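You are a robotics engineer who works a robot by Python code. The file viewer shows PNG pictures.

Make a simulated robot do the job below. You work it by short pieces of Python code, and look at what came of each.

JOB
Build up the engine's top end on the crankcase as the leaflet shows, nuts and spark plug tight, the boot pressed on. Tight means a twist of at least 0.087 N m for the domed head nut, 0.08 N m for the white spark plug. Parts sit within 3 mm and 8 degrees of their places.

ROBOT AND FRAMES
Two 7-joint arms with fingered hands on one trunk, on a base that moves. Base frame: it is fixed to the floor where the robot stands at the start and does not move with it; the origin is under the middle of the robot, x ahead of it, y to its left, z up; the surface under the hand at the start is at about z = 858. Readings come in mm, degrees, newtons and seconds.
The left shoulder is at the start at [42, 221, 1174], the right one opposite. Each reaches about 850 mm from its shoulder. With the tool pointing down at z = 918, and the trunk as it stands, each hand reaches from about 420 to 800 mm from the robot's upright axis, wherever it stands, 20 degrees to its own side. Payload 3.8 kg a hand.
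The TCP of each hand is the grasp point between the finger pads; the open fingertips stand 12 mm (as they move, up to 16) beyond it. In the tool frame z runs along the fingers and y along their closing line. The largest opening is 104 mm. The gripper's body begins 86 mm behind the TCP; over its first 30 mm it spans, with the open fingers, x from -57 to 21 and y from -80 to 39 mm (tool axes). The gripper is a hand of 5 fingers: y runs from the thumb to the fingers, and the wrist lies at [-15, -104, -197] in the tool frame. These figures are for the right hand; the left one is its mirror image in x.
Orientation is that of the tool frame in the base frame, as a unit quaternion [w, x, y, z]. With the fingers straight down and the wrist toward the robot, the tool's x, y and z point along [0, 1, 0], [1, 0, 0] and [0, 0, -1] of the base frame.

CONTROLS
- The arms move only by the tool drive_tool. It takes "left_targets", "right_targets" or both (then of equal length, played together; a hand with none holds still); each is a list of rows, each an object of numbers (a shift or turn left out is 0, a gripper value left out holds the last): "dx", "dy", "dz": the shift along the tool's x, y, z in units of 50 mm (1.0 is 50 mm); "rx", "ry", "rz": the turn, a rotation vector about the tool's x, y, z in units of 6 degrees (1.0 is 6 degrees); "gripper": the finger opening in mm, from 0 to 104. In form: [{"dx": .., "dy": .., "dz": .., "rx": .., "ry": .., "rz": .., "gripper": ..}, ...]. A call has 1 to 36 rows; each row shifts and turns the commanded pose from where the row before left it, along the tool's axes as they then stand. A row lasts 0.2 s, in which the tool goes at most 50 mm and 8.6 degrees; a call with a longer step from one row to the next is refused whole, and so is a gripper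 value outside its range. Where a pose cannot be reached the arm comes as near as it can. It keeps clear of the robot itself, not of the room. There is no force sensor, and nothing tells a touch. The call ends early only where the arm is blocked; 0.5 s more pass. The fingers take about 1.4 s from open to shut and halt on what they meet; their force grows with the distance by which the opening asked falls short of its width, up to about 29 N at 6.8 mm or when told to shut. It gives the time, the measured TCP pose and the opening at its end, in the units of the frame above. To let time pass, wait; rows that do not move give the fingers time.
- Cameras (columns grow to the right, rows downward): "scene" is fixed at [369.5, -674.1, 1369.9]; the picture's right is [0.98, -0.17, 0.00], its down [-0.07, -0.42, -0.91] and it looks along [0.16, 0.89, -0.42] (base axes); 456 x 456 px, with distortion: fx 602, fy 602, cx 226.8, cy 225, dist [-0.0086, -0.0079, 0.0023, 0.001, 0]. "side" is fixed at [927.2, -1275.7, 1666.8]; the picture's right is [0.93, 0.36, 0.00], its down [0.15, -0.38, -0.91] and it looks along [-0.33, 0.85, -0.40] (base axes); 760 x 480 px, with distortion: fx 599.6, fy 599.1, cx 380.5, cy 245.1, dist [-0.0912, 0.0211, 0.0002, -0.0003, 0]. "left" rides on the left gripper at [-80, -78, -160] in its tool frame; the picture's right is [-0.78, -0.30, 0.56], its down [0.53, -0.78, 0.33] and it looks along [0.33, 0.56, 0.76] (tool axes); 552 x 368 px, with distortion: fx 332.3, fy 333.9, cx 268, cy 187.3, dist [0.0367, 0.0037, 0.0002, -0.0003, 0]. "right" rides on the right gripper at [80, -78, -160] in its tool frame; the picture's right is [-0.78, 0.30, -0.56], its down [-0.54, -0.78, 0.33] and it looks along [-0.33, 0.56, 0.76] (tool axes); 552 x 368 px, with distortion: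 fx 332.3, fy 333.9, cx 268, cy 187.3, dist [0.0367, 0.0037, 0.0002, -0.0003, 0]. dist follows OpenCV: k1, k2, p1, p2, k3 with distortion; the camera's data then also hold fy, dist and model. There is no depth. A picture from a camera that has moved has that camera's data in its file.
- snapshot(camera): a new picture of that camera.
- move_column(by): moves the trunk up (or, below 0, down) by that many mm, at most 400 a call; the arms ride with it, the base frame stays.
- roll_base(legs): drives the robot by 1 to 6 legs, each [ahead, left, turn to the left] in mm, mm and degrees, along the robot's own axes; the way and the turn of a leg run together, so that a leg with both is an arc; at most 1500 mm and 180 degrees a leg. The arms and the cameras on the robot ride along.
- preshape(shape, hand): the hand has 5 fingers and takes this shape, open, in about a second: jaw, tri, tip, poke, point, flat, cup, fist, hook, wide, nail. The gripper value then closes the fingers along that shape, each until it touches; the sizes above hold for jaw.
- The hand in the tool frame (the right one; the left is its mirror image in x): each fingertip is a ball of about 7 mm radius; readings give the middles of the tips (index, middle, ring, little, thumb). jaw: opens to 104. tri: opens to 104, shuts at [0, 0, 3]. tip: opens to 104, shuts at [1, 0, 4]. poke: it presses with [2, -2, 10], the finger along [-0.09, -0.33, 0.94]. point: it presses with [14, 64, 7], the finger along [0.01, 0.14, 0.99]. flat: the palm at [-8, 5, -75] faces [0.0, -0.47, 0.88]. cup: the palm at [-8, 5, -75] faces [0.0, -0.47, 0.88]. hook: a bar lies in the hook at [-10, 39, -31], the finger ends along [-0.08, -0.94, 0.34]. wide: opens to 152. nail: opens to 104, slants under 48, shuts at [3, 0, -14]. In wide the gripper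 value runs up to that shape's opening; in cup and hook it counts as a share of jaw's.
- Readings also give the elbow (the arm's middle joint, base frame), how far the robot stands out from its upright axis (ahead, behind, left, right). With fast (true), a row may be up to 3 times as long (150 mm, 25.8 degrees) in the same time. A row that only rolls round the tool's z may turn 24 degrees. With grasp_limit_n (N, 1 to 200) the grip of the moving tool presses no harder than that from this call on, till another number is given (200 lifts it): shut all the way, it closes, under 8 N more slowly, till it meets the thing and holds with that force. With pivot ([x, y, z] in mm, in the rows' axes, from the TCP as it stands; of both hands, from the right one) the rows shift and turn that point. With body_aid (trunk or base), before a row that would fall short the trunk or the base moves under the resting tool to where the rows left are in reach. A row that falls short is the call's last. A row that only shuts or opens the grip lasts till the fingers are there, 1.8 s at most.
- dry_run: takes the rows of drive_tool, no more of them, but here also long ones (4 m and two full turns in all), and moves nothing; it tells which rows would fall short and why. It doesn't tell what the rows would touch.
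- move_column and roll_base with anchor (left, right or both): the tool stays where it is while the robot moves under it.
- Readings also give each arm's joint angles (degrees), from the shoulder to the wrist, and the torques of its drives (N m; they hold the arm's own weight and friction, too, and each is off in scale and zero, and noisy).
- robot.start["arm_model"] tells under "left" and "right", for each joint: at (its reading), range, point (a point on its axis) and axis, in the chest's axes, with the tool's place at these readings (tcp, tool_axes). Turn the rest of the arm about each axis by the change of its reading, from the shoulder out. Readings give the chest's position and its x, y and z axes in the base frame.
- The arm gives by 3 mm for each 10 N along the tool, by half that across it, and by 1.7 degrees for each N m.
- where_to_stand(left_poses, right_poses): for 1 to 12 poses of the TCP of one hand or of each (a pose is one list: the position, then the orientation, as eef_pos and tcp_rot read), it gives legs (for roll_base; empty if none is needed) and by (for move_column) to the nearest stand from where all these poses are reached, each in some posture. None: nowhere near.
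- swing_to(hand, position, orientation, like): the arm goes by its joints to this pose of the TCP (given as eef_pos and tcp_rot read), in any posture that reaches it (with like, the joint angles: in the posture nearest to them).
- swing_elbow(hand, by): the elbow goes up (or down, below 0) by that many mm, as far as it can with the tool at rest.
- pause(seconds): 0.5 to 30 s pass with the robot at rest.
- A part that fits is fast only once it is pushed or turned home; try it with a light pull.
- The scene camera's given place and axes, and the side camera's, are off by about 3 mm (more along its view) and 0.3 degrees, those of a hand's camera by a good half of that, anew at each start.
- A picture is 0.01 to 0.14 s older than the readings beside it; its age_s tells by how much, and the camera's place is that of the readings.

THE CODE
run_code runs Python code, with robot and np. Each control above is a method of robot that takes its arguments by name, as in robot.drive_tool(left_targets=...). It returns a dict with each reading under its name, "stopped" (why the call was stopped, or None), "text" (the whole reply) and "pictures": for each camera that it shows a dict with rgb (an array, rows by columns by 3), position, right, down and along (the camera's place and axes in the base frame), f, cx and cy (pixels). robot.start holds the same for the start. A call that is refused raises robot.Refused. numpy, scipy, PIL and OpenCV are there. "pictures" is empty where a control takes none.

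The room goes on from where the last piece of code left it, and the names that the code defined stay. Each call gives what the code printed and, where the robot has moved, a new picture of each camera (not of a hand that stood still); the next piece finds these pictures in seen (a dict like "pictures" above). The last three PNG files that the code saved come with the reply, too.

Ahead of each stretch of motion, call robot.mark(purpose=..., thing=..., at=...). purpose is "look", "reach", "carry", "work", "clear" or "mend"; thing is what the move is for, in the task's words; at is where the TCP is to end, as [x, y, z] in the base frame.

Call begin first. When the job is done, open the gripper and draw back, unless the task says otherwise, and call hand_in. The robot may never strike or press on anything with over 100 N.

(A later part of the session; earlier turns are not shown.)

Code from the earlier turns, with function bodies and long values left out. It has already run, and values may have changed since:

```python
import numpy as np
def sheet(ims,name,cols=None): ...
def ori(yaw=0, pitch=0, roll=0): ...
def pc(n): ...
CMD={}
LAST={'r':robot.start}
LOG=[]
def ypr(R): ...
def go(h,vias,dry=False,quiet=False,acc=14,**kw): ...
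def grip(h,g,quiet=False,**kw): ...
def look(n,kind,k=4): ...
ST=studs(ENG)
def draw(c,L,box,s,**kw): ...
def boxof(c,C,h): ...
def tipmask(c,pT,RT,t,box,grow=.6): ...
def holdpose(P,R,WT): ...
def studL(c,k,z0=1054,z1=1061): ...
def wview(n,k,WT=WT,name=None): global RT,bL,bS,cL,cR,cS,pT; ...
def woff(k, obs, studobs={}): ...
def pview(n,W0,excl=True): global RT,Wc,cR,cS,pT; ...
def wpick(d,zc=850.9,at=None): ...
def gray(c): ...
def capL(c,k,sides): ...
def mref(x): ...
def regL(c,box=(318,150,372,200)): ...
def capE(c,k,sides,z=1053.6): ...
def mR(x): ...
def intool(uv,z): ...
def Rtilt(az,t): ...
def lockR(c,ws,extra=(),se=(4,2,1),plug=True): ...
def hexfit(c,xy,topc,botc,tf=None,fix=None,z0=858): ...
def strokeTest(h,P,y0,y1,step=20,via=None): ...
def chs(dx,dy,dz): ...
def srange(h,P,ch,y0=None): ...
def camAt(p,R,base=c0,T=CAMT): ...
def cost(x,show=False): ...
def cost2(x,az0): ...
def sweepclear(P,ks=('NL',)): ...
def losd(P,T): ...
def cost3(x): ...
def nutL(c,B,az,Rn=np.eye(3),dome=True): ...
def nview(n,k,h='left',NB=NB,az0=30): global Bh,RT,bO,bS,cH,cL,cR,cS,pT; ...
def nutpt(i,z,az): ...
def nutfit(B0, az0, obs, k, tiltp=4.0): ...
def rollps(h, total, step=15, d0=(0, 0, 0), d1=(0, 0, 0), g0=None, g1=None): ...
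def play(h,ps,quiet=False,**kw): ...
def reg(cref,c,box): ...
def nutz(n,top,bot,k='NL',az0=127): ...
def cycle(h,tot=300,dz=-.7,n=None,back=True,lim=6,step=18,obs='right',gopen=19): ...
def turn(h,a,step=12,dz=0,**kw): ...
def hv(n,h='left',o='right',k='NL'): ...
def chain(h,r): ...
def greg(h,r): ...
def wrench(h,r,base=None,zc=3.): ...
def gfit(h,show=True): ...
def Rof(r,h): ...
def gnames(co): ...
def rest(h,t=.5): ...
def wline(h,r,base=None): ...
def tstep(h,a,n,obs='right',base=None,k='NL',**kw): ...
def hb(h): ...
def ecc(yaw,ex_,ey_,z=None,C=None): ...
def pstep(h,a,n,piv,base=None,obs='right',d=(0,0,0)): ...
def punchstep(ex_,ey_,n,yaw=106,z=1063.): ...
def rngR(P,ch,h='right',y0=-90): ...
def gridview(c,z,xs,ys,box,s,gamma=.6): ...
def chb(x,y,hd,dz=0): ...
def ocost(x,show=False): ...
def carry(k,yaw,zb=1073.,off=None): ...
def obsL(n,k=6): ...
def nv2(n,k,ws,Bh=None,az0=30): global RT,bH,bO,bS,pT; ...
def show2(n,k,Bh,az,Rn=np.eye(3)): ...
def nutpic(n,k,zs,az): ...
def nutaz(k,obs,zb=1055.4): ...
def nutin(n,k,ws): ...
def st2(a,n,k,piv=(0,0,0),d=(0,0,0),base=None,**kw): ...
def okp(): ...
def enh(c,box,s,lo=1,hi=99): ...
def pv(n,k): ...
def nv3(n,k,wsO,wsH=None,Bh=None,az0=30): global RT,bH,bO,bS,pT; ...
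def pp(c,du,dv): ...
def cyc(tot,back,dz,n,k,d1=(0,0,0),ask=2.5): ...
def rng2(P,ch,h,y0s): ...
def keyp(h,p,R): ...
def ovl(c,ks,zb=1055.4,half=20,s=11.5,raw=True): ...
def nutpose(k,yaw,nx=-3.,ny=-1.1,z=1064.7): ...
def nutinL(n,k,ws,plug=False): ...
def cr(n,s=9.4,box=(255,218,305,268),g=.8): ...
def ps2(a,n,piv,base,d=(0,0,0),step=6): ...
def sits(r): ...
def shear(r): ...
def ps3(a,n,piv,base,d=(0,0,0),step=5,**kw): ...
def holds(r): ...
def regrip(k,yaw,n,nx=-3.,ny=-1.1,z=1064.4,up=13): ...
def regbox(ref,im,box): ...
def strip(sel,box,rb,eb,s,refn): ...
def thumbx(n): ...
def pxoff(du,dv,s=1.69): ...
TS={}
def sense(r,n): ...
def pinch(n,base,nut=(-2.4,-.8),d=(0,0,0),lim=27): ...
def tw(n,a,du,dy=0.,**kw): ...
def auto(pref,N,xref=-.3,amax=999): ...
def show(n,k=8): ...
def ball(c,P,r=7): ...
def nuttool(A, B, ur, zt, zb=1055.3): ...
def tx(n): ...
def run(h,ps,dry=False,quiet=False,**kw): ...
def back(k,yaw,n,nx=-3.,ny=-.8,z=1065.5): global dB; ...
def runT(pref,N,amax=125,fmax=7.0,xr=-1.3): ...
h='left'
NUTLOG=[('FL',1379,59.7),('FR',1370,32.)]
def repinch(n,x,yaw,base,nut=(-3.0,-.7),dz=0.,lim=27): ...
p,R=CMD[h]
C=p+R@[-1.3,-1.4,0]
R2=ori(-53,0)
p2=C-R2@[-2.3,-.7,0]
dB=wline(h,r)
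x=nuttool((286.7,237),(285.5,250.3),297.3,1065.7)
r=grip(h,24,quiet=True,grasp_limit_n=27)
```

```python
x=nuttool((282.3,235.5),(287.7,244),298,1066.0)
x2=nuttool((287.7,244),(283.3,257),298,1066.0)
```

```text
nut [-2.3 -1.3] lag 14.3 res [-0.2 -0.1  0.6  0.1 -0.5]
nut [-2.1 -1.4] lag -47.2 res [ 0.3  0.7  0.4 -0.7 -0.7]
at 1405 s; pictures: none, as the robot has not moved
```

```python
ok=repinch('L339',(-2.2,-1.35),-71,dB,nut=(-2.6,-.7),dz=0.)
if ok and TS['t'][0][1]>8.5: runT('L339',6)
show('339')
```

```text
L339 t1407.0 yaw -71 u 0.0 | xt 1.3 F [ 0.1 -1.3 -0.8] tw -0.024 w 5.3 i [-1.3, 8.9, 3.4] th [-0.3, -11.1, 2.1]
L339a t1408.0 yaw -83 u 1.0 | xt 2.0 F [-2.  -1.9 -0.6] tw 0.062 w 5.2 i [-1.3, 8.9, 3.4] th [1.6, -10.9, 2.1]
L339b t1408.9 yaw -95 u 1.0 | xt 1.9 F [-2.1 -0.5 -0.9] tw -0.028 w 5.1 i [-1.3, 8.9, 3.4] th [1.6, -10.9, 2.1]
L339c t1409.7 yaw -107 u 1.0 | xt 1.6 F [-1.8 -0.7 -1.6] tw 0.005 w 5.1 i [-1.3, 8.9, 3.4] th [1.6, -10.9, 2.1]
L339d t1410.4 yaw -119 u 1.0 | xt -0.1 F [-4.1  0.5 -1.6] tw 0.036 w 5.1 i [-1.3, 8.9, 3.4] th [-0.7, -11.4, 1.7]
L339e t1411.1 yaw -128 u 1.3 | xt -0.3 F [-4.2  0.1 -2. ] tw -0.006 w 5.1 i [-1.3, 8.9, 3.4] th [0.0, -10.9, 1.9]
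L339f t1411.8 yaw -137 u 1.6 | xt -0.3 F [-3.8  0.4 -1.7] tw 0.000 w 5.1 i [-1.3, 8.9, 3.4] th [0.0, -10.9, 1.9]
at 1412 s; pictures: scene, left, side, n339.png
```

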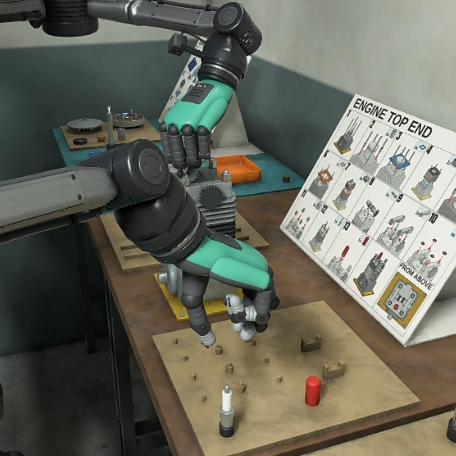

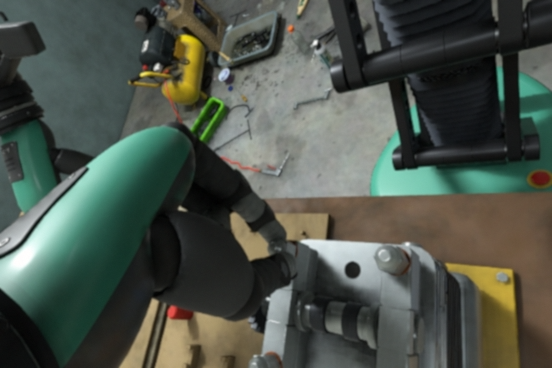

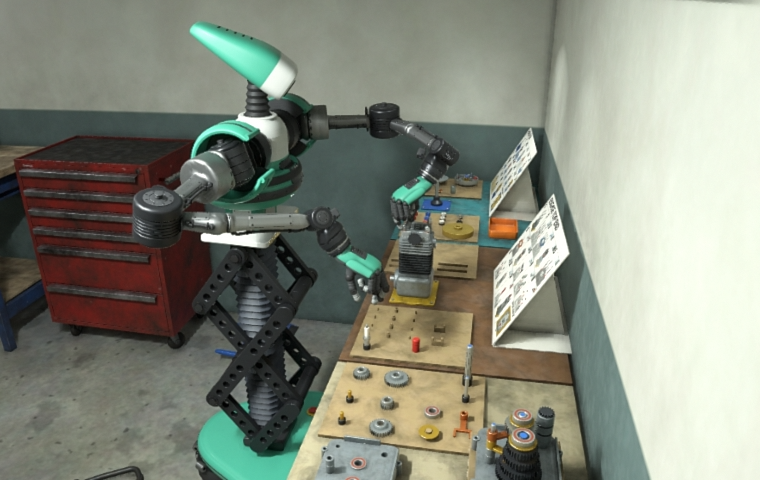

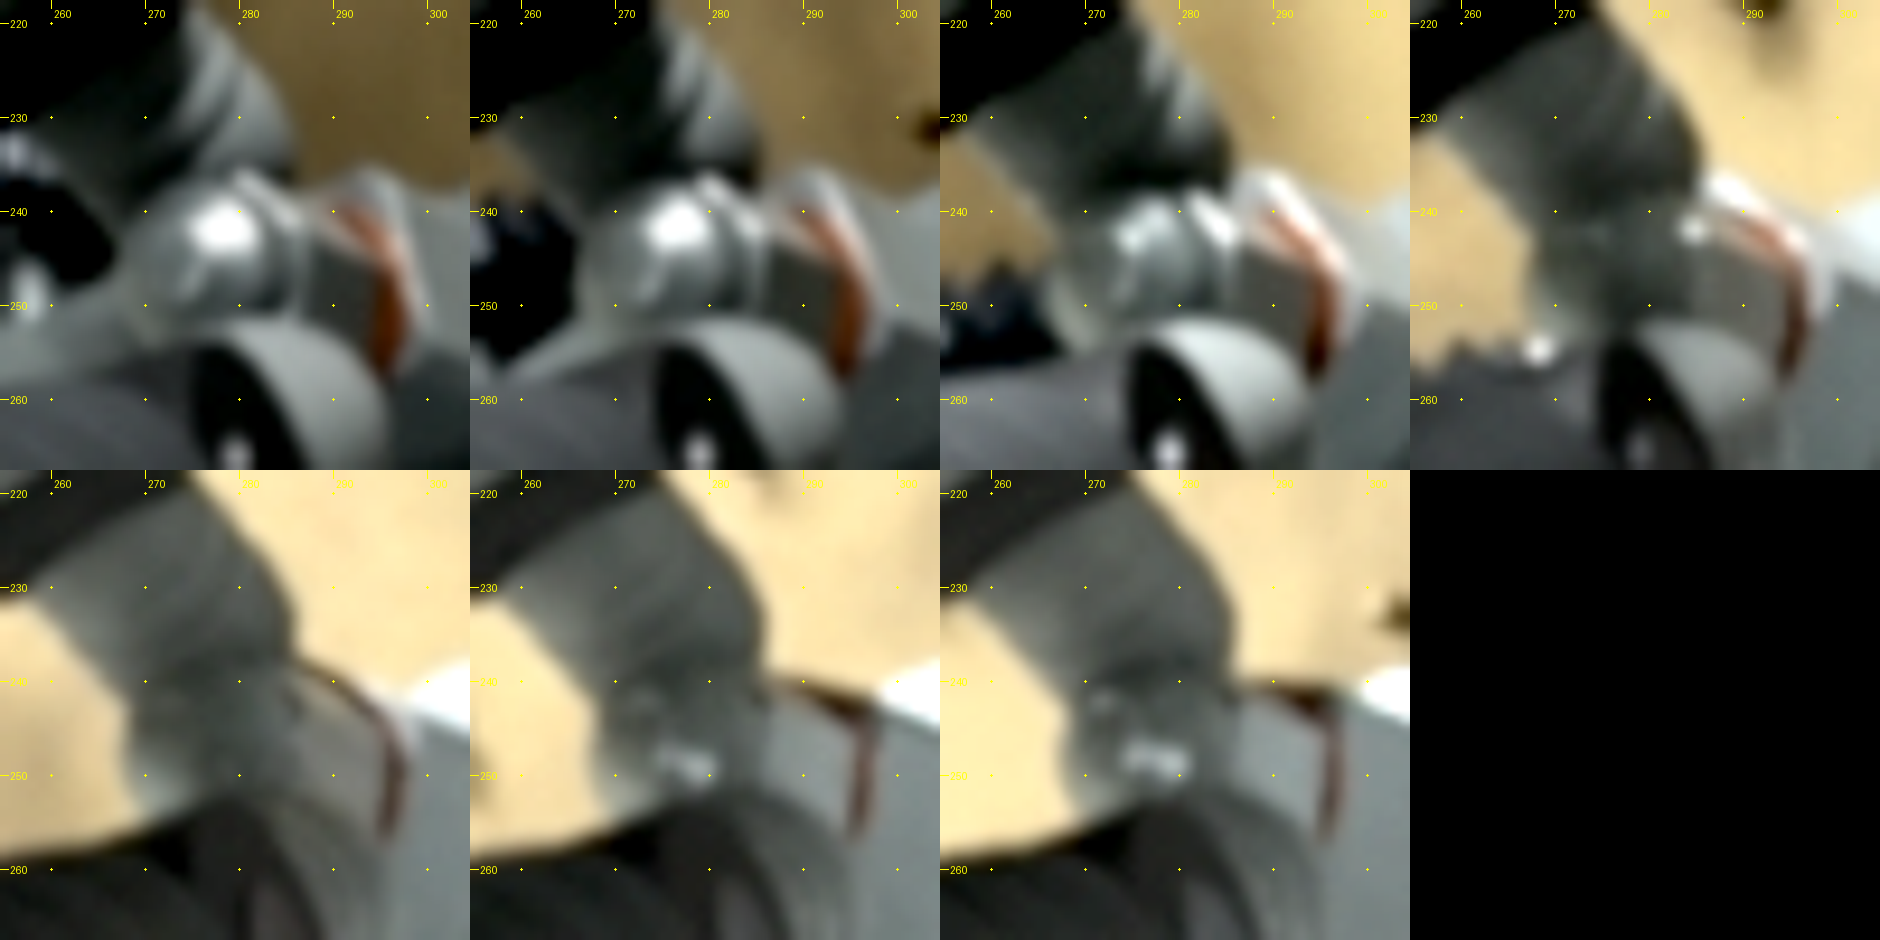

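```python
def runU(pref,N,ymin=-205,xr=-.8,fmax=7.):
    for j in range(N):
        y=ypr(CMD[h][1])[0]; y=y-360 if y>135 else y
        if not TS['ok'] or y<=ymin or TS['xt']<-3.0 or TS['xt']>3.5 or TS['F'][0]<-fmax or TS['t'][0][1]<7.6 or abs(TS['F'][2])>5: break
        e=TS['xt']-xr; a=12. if e>-.3 else 9.; du=float(np.clip(.25*(TS['F'][0]+4.2)-.3*e+.1,-.3,.8)); dy=float(np.clip(-.3*(TS['F'][1]+.3),-.7,.7))-.1
        tw('%s%s'%(pref,'abcdefghijklmnop'[j]),a,du,dy)
runU('L340',6); show('340')
```

```text
L340a t1412.5 yaw -149 u 1.7 | xt -0.4 F [-3.5 -1.  -1.7] tw 0.061 w 5.1 i [-1.3, 8.9, 3.4] th [-0.6, -11.3, 2.4]
L340b t1413.3 yaw -161 u 1.8 | xt -0.4 F [-4.7  1.3 -2. ] tw 0.051 w 5.2 i [-1.3, 8.9, 3.4] th [-1.2, -12.1, 2.2]
L340c t1414.2 yaw -173 u 1.7 | xt -0.8 F [-4.2  1.6 -1.9] tw 0.022 w 5.2 i [-1.3, 8.9, 3.4] th [-1.2, -12.1, 2.2]
L340d t1415.0 yaw 175 u 1.8 | xt -0.6 F [-3.8 -0.6 -2. ] tw 0.089 w 5.2 i [-1.3, 8.9, 3.4] th [-1.2, -12.1, 2.2]
L340e t1415.7 yaw 163 u 1.9 | xt -1.2 F [-2.4 -1.  -0.1] tw 0.016 w 5.3 i [-1.3, 8.9, 3.4] th [-2.7, -12.0, 3.0]
L340f t1416.5 yaw 154 u 2.6 | xt -1.7 F [-3.3 -1.8 -0.8] tw 0.054 w 5.2 i [-1.3, 8.9, 3.4] th [-2.7, -12.0, 3.0]
at 1417 s; pictures: scene, left, side, n340.png
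```

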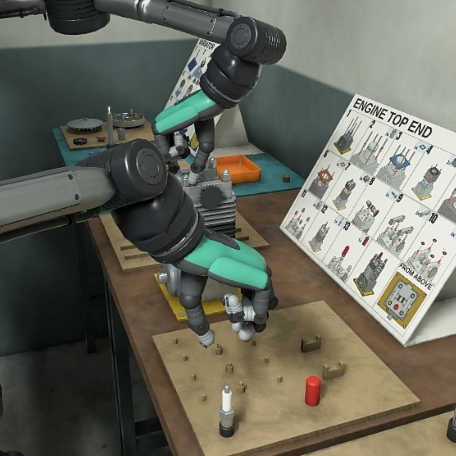

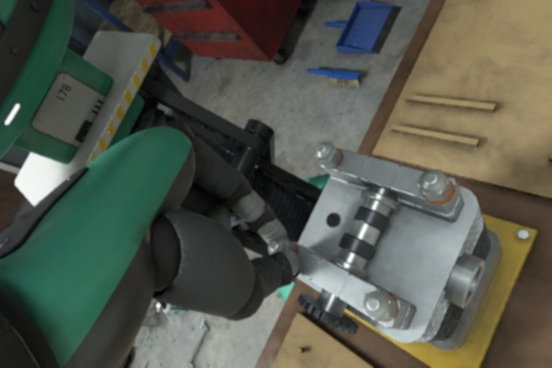

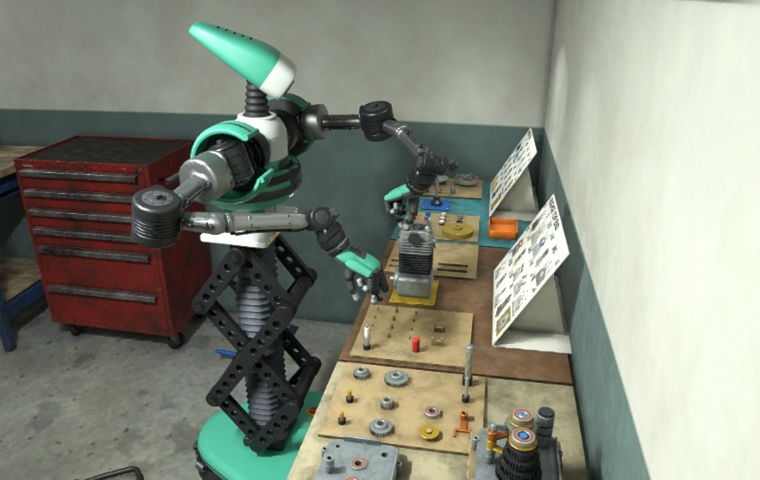

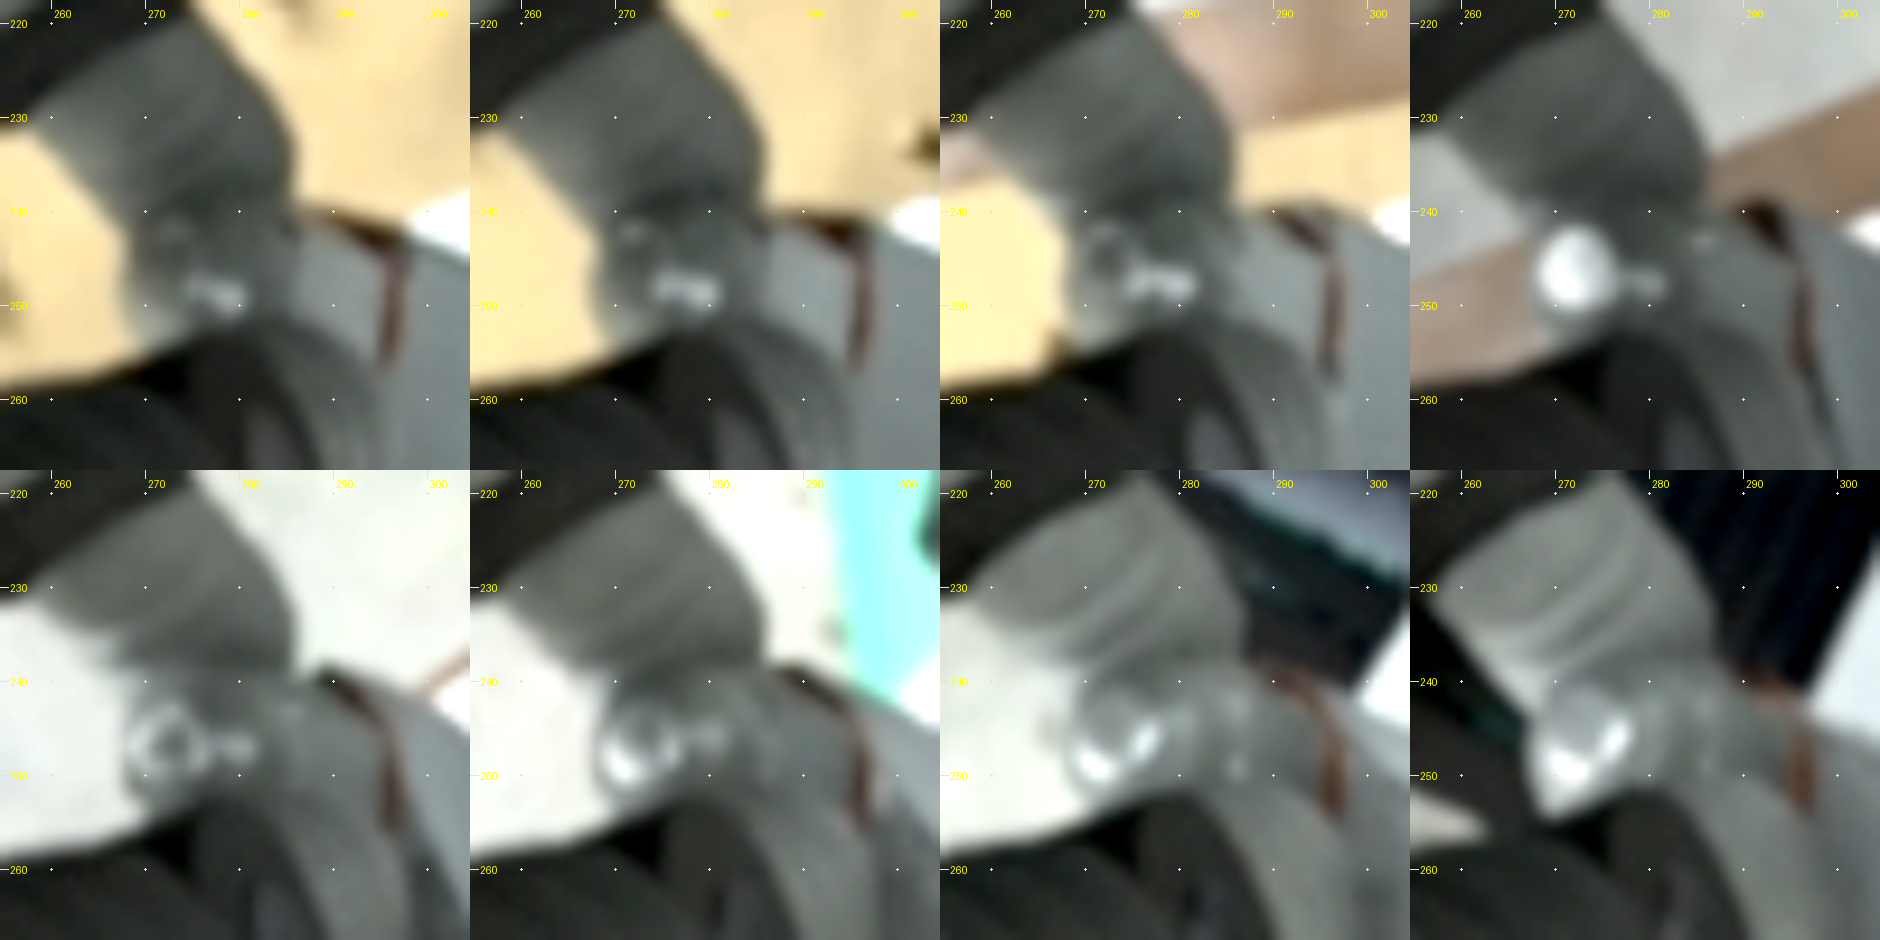

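```python
n0=len(LOG)
r=grip(h,24,quiet=True); dU=wline(h,r); c=look('L341',h,6)
for e in LOG[n0-5:n0]:
    if e[0]==h: wline(h,e[3],dU)
def ncrop(c,k,half=19,s=12.3):
    M=np.array([*ST[k],1062.]); bx=tuple(boxof(c,M,half)); bi=tuple(int(v) for v in boxof(c,M,12)); return draw(enh(c,bi,1,1,99),[],bx,s,gamma=.9)
sheet([cr('L341')]+[ncrop(c,k) for k in('NL','FL','FR')],'n341.png',4)
```

```text
1418.1 yaw 154 w 24.4 F [ 0.2  0.  -0.3] Mxy [ 0.   -0.01] twist -0.004 [0.2, 18.8, 4.0] [8.8, -3.7, -50.5] [0.0, -19.7, 3.0] z 1065.9
1413.3 yaw -161 w 5.2 F [-4.8  1.  -2. ] Mxy [-0. -0.] twist 0.06 [-1.3, 8.9, 3.4] [8.4, -2.4, -58.2] [-1.2, -12.1, 2.2] z 1066.7
1414.2 yaw -173 w 5.2 F [-4.5  1.4 -1.8] Mxy [ 0. -0.] twist 0.033 [-1.3, 8.9, 3.4] [8.4, -2.4, -58.2] [-1.2, -12.1, 2.2] z 1066.5
1415.0 yaw 175 w 5.2 F [-4.1 -0.7 -1.8] Mxy [-0.  0.] twist 0.102 [-1.3, 8.9, 3.4] [8.4, -2.4, -58.2] [-1.2, -12.1, 2.2] z 1066.6
1415.7 yaw 163 w 5.3 F [-2.7 -1.1  0.2] Mxy [-0.  0.] twist 0.032 [-1.3, 8.9, 3.4] [8.4, -2.4, -58.2] [-2.7, -12.0, 3.0] z 1065.2
1416.5 yaw 154 w 5.2 F [-3.7 -1.8 -0.5] Mxy [ 0. -0.] twist 0.07 [-1.3, 8.9, 3.4] [8.4, -2.4, -58.2] [-2.7, -12.0, 3.0] z 1065.4
at 1418 s; pictures: scene, left, side, n341.png
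```

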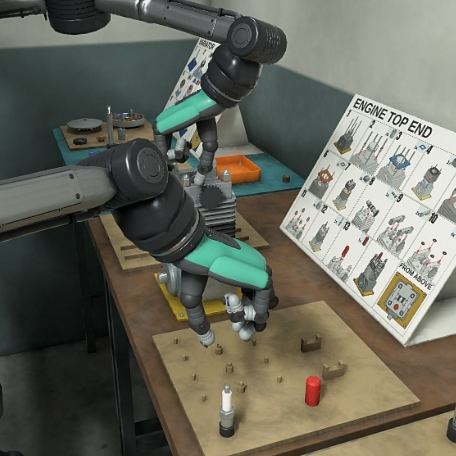

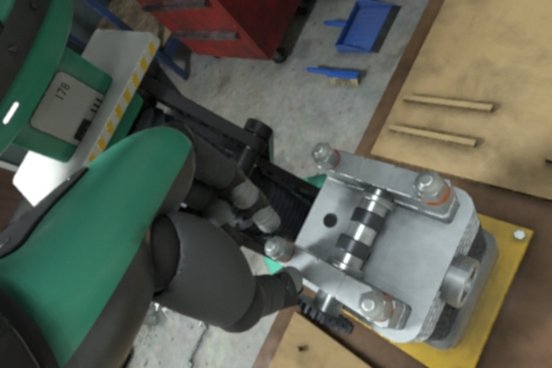

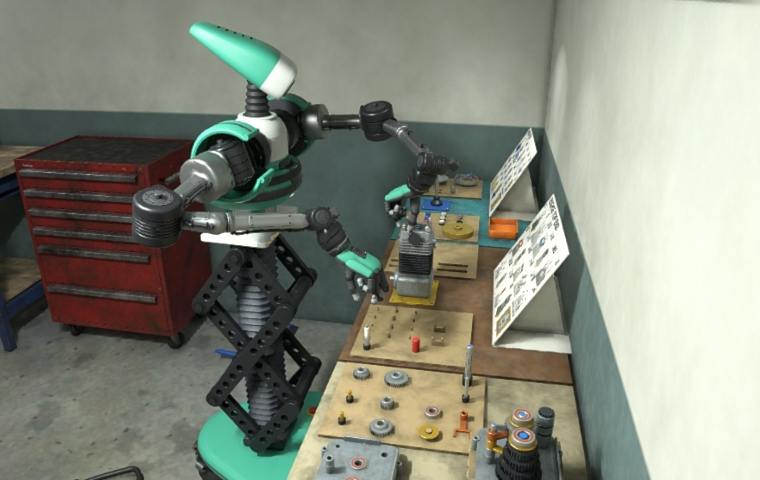

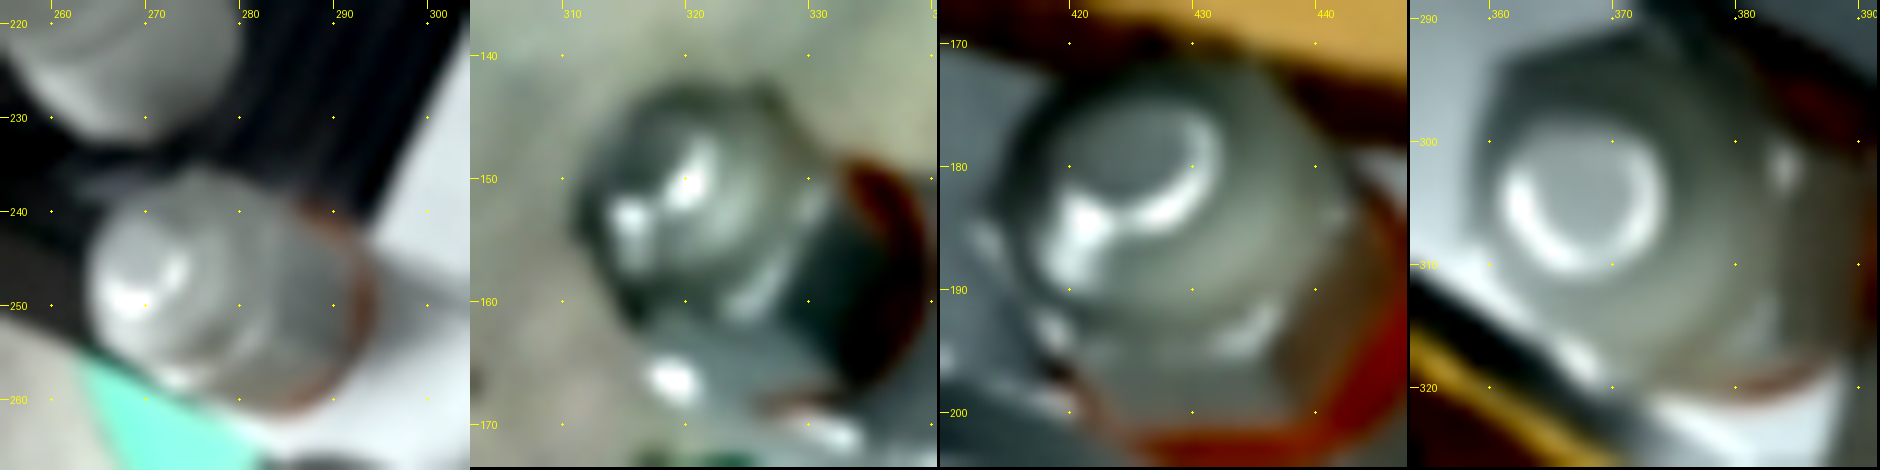

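```python
c=pc('L341')
for k,pts in dict(NL=[(326.5,142.8),(332,151),(326,161.5),(316.3,162.5),(311,154)],FL=[(443,184),(435,195.5),(420,195.3),(435,172)],FR=[(361,294),(375,290),(385.7,302),(383,317),(369,320.5)]).items():
    print(k,end=' '); NUTLOG.append((k,1418,nutaz(k,[(c,pts)])))
x=nuttool((283.5,239.5),(283,253),294.5,1065.9)
print(NUTLOG)
```

```text
NL flat normal 5.6 shift [ 0.9 -0.6] res [ 0.7 -0.2  0.1 -0.2  0.1 -0.4 -0.9  0.3 -0.1  0.5]
FL flat normal 2.4 shift [-0.9 -0.7] res [ 0.8 -0.9  0.2  0.4 -1.3  1.1  0.4 -0.5]
FR flat normal 23.9 shift [ 0.3 -2.5] res [-0.3 -0.4 -0.3 -0.1  0.6 -0.4  0.4  0.6 -0.4  0.5]
nut [-0.3 -0.3] lag -25.8 res [ 0.3  0.7  0.1 -0.7 -0.4]
[('FL', 1379, 59.7), ('FR', 1370, 32.0), ('FR', 1386, np.float64(27.025208473919974)), ('NL', 1418, np.float64(5.60807227857039)), ('FL', 1418, np.float64(2.3869018589690327)), ('FR', 1418, np.float64(23.920397316758823))]
at 1418 s; pictures: none, as the robot has not moved
```

```python
# where the nut lay in command space near this yaw (from L338)
e=[e for e in LOG if e[0]=='left' and abs(e[3]['time_s']-1407.0)<.06][0]; Cn=e[1][0]+e[1][1]@[-2.6,-.7,0]
R2=ori(-83,0); p2=Cn-R2@[-3.,-.7,0]; p2[2]=1065.2; p0,R0=CMD[h]; a=(-83-ypr(R0)[0])%360; print(a,p2-p0)
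play(h,rollps(h,-a,22,d1=p2-p0),quiet=True); r=rest(h); dB=wline(h,r); look('L342',h,6)
sheet([cr('L342'),cr('L338'),cr('L339')],'n342.png',3)
```

```text
123.0 [ 1.02 -0.07 -0.3 ]
1420.8 yaw -83 w 24.4 F [-0.1 -0.  -0. ] Mxy [-0. -0.] twist 0.038 [0.2, 18.8, 4.0] [8.9, -3.8, -46.8] [0.0, -19.7, 3.0] z 1064.8
at 1421 s; pictures: scene, left, side, n342.png
```

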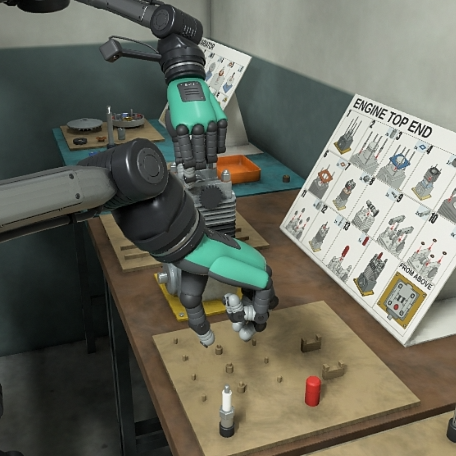

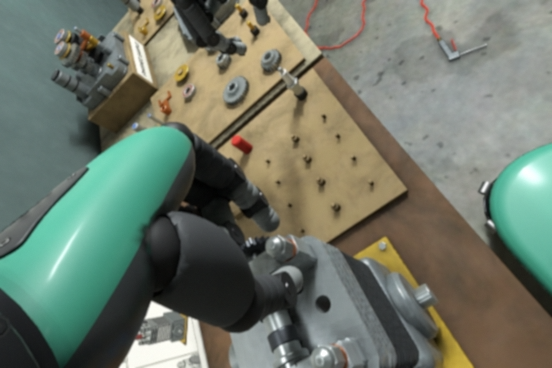

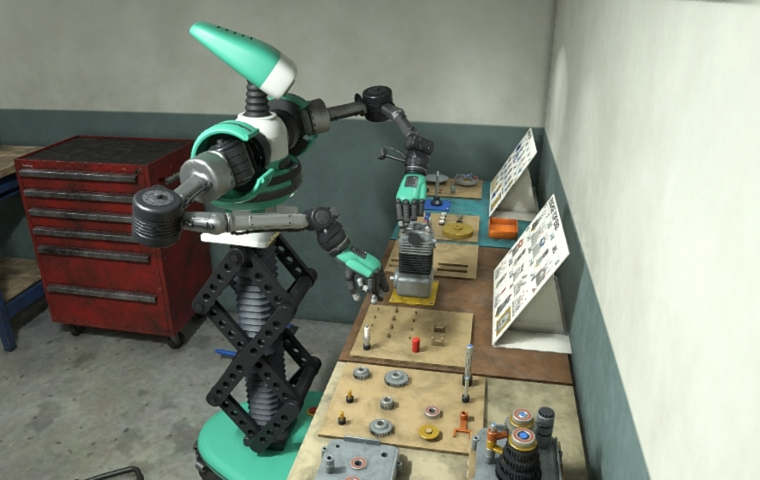

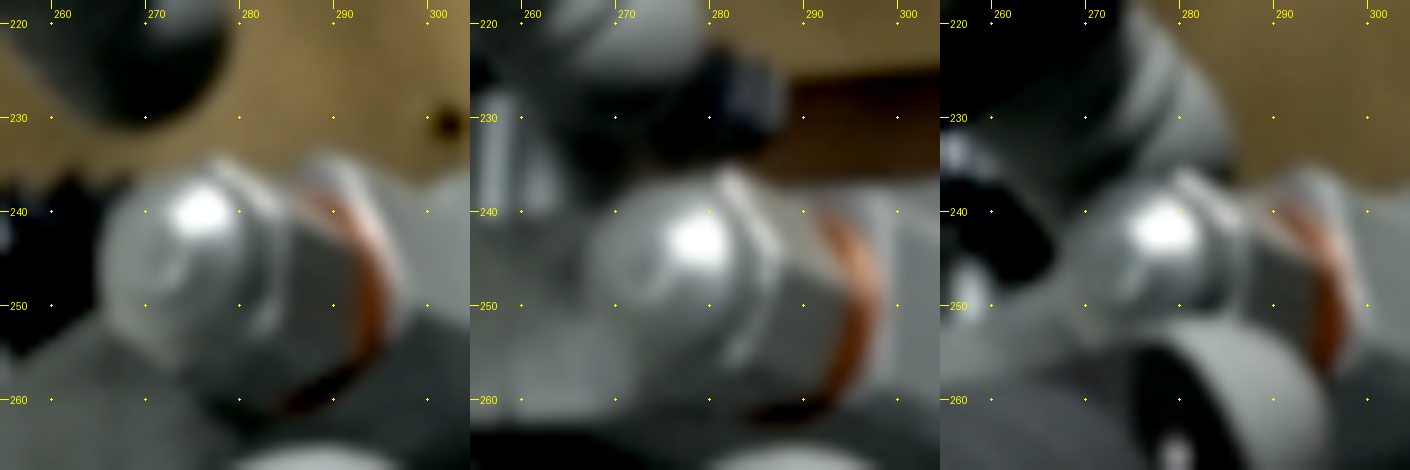

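```python
x=nuttool((285,239.3),(283.7,253),295.6,1065.4)
ok=pinch('L343',(dB+dU)/2,nut=(-2.6,-.7),d=(x[0]+3.0,x[1]+.7,-.4),lim=27)
if ok and TS['t'][0][1]>8.3: runT('L343',6)
show('343')
```

```text
nut [-1.4 -0.4] lag -29.8 res [ 0.2  0.8  0.2 -0.8 -0.4]
L343 t1422.5 yaw -83 u 0.0 | xt 1.0 F [ 0.2 -0.6 -0.9] tw -0.037 w 6.4 i [-1.5, 9.2, 3.9] th [-0.9, -10.4, 1.9]
L343a t1423.5 yaw -95 u 1.0 | xt 1.4 F [-1.4 -0.9 -2.1] tw 0.009 w 5.9 i [-1.5, 9.2, 3.9] th [1.9, -10.7, 1.7]
L343b t1424.4 yaw -107 u 1.0 | xt 1.4 F [-1.3 -0.5 -1.5] tw -0.067 w 5.8 i [-1.5, 9.2, 3.9] th [1.9, -10.7, 1.7]
L343c t1425.2 yaw -119 u 1.0 | xt 0.2 F [-2.5 -1.  -2.1] tw 0.006 w 5.8 i [-1.5, 9.2, 3.9] th [0.0, -11.2, 2.3]
L343d t1426.0 yaw -128 u 1.2 | xt -0.0 F [-2.3 -1.3 -2.3] tw 0.021 w 5.8 i [-1.5, 9.2, 3.9] th [0.8, -10.4, 3.1]
L343e t1426.8 yaw -137 u 1.5 | xt -0.4 F [-2.7 -0.9 -3.5] tw -0.009 w 5.8 i [-1.5, 9.2, 3.9] th [-0.6, -10.8, 3.4]
L343f t1427.6 yaw -146 u 1.9 | xt -0.4 F [-4.  -1.  -2.7] tw 0.054 w 5.8 i [-0.9, 9.2, 4.5] th [-0.6, -10.8, 3.4]
at 1428 s; pictures: scene, left, side, n343.png
```

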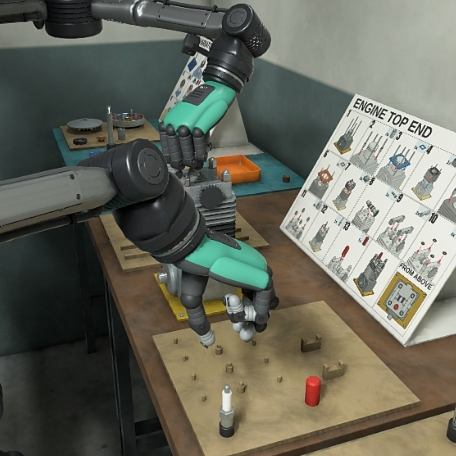

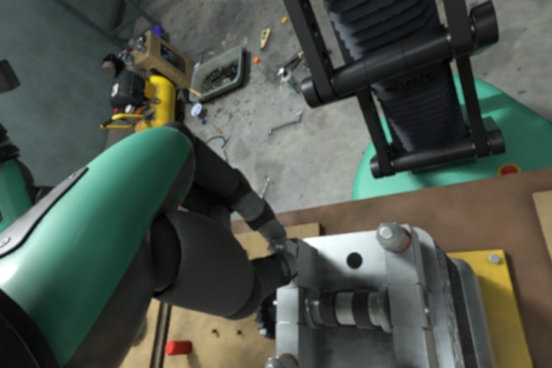

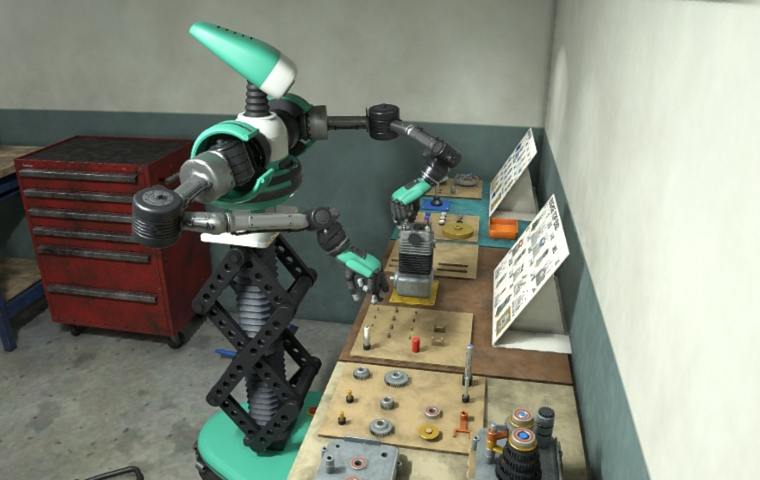

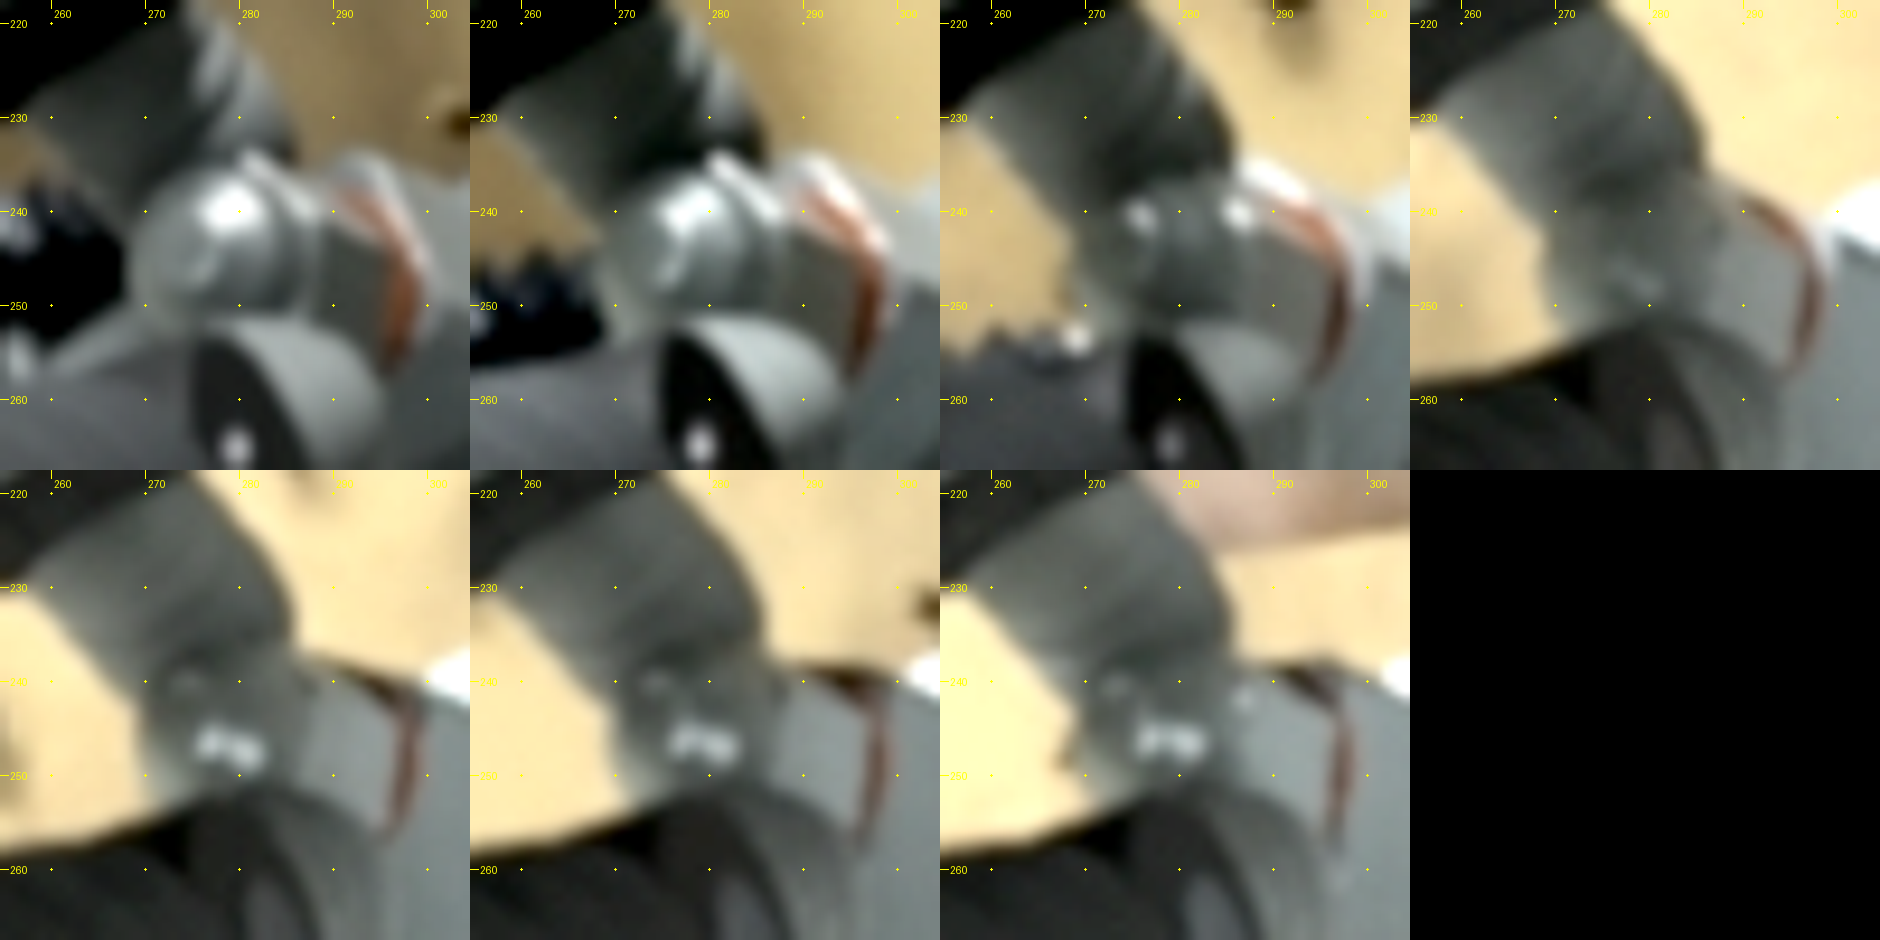

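```python
runU('L344',6); show('344')
```

```text
L344a t1428.4 yaw -158 u 1.9 | xt -0.6 F [-3.5 -0.3 -3.8] tw 0.037 w 5.8 i [-0.9, 9.2, 4.5] th [-0.6, -10.8, 3.4]
L344b t1429.1 yaw -170 u 2.1 | xt -1.5 F [-4.4 -0.  -1.8] tw 0.040 w 5.8 i [-0.9, 9.2, 4.5] th [-2.7, -10.7, 3.5]
L344c t1430.1 yaw -179 u 2.4 | xt -1.9 F [-5.5 -0.6 -3.2] tw 0.097 w 5.8 i [-0.9, 9.2, 4.5] th [-2.7, -10.7, 3.5]
L344d t1430.9 yaw 172 u 2.5 | xt -3.0 F [-5.6  0.8 -3.1] tw 0.049 w 5.8 i [-0.9, 9.2, 4.5] th [-2.6, -10.2, 2.8]
L344e t1431.7 yaw 163 u 2.9 | xt -1.9 F [-6.7  0.4 -3. ] tw 0.118 w 5.7 i [-0.9, 9.2, 4.5] th [-2.7, -10.6, 2.1]
L344f t1432.6 yaw 154 u 2.7 | xt -0.3 F [-4.4 -0.6 -2.1] tw 0.126 w 5.7 i [-0.9, 9.2, 4.5] th [-1.7, -10.9, 2.2]
at 1433 s; pictures: scene, left, side, n344.png
```

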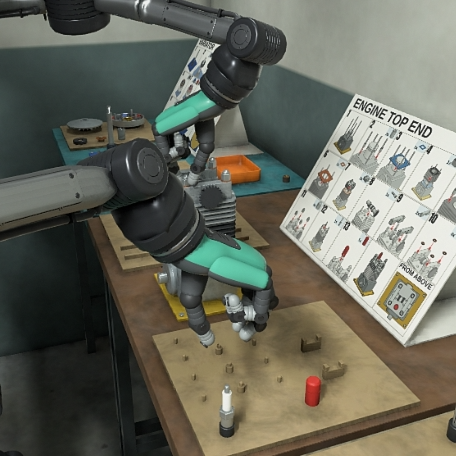

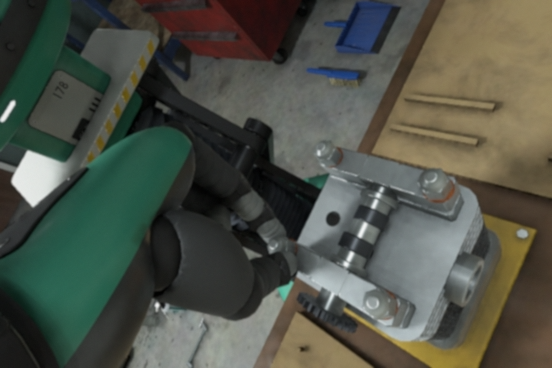

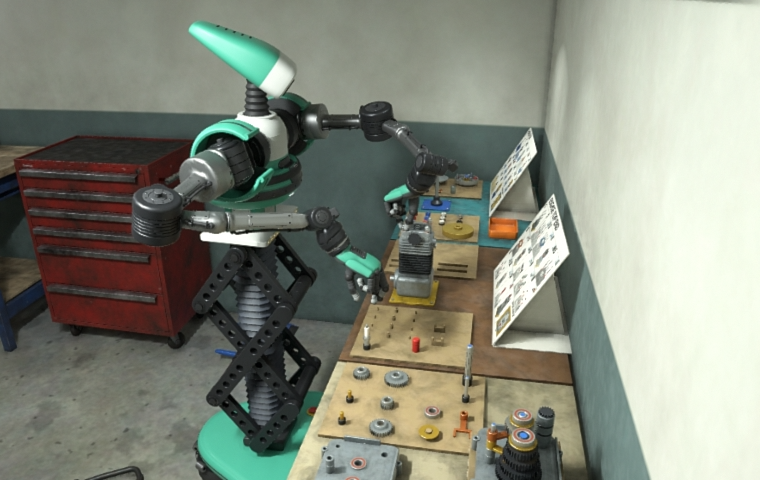

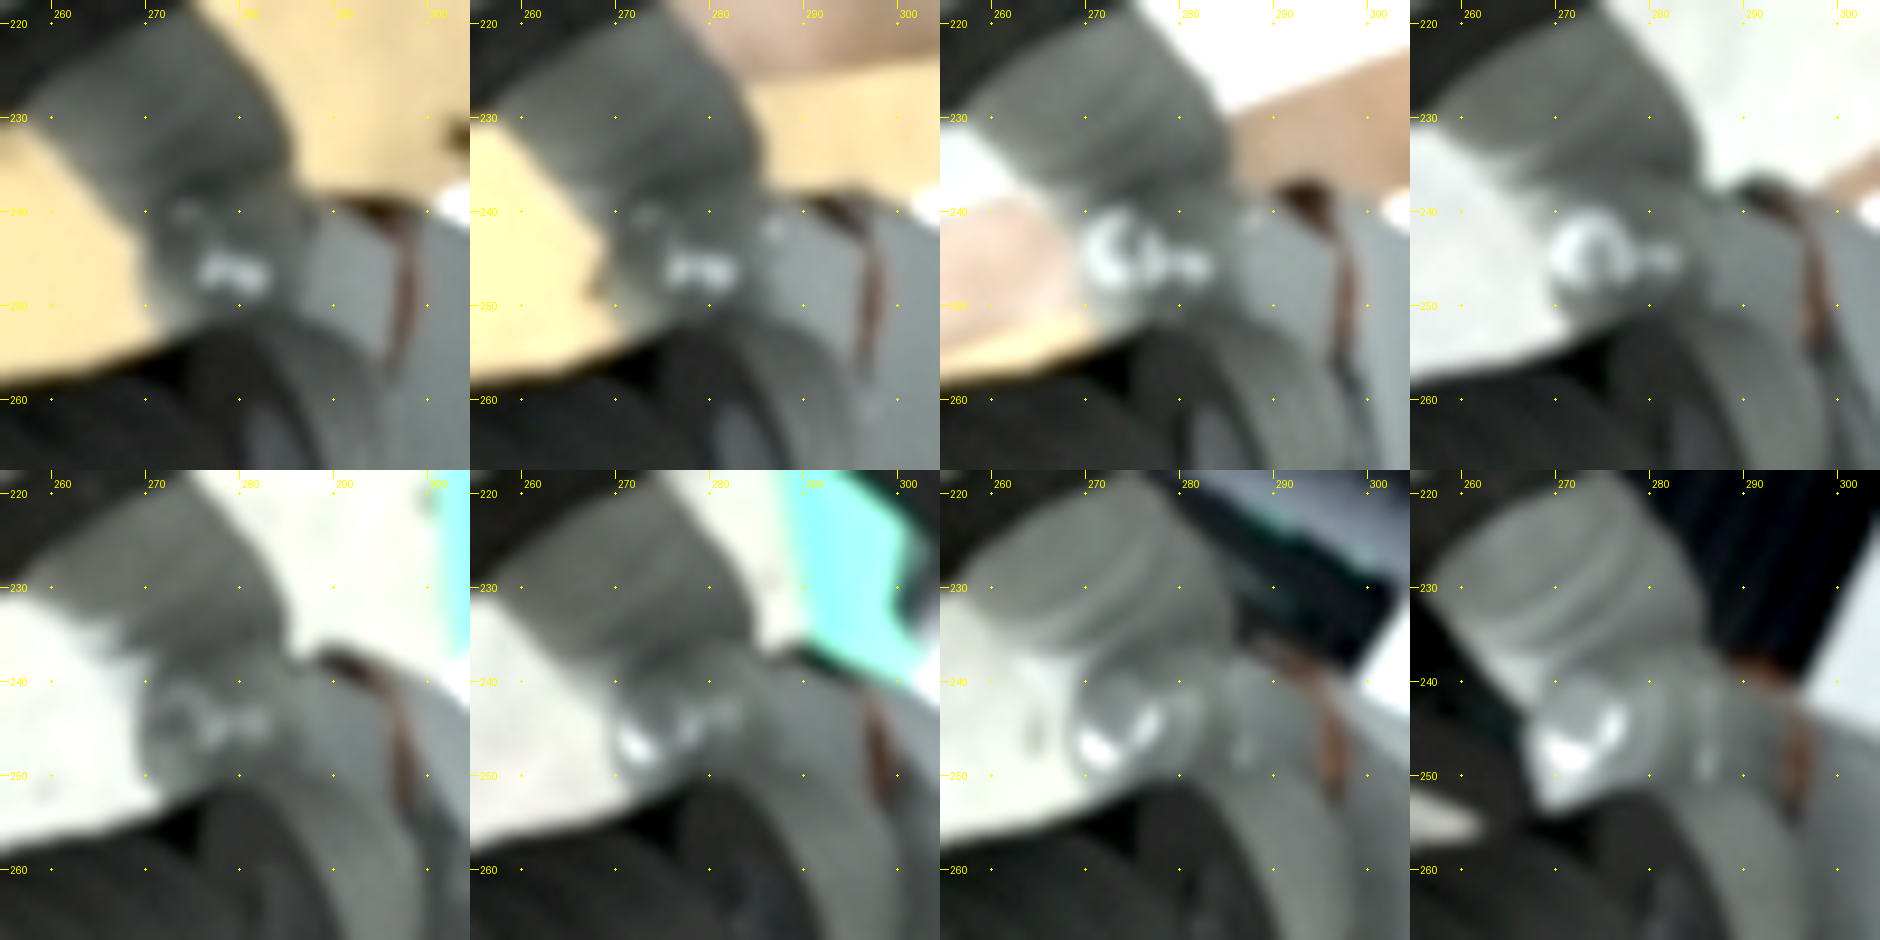

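```python
n0=len(LOG)
r=grip(h,24,quiet=True); dU2=wline(h,r); c=look('L345a',h,6)
for e in LOG[n0-4:n0]:
    if e[0]==h: wline(h,e[3],(dU+dU2)/2)
e=[e for e in LOG if e[0]=='left' and abs(e[3]['time_s']-1422.5)<.06][0]; Cn=e[1][0]+e[1][1]@[-3.,-.7,0]
R2=ori(-80,0); p2=Cn-R2@[-3.,-.7,0]; p2[2]=1065.5; p0,R0=CMD[h]; a=(-80-ypr(R0)[0])%360; print(a,p2-p0)
play(h,rollps(h,-a,22,d1=p2-p0),quiet=True); r=LAST['r']; dB2=wline(h,r); look('L345',h,6)
sheet([cr('L345'),cr('L342'),cr('L345a')],'n345.png',3)
```

```text
1434.2 yaw 154 w 25.6 F [ 0.2 -0.1 -0.1] Mxy [ 0.   -0.01] twist -0.006 [-0.1, 19.6, 3.6] [7.8, -3.8, -50.4] [-0.1, -20.1, 2.5] z 1066.2
1430.1 yaw -179 w 5.8 F [-5.6 -0.6 -3.1] Mxy [-0. -0.] twist 0.116 [-0.9, 9.2, 4.5] [8.4, -1.8, -58.4] [-2.7, -10.7, 3.5] z 1065.6
1430.9 yaw 172 w 5.8 F [-5.6  0.9 -3. ] Mxy [-0.  0.] twist 0.068 [-0.9, 9.2, 4.5] [8.4, -1.8, -58.4] [-2.6, -10.2, 2.8] z 1065.7
1431.7 yaw 163 w 5.7 F [-6.8  0.5 -2.9] Mxy [-0.   -0.01] twist 0.136 [-0.9, 9.2, 4.5] [8.4, -1.8, -58.4] [-2.7, -10.6, 2.1] z 1065.1
1432.6 yaw 154 w 5.7 F [-4.5 -0.4 -2. ] Mxy [-0. -0.] twist 0.144 [-0.9, 9.2, 4.5] [8.4, -1.8, -58.4] [-1.7, -10.9, 2.2] z 1065.0
126.0 [ 1.93  0.02 -0.1 ]
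1436.5 yaw -80 w 25.6 F [-0.  -0.3 -0.3] Mxy [-0.  0.] twist 0.035 [-0.1, 18.7, 4.0] [8.9, -4.8, -47.1] [-0.1, -20.1, 2.5] z 1067.4
at 1437 s; pictures: scene, left, side, n345.png
```

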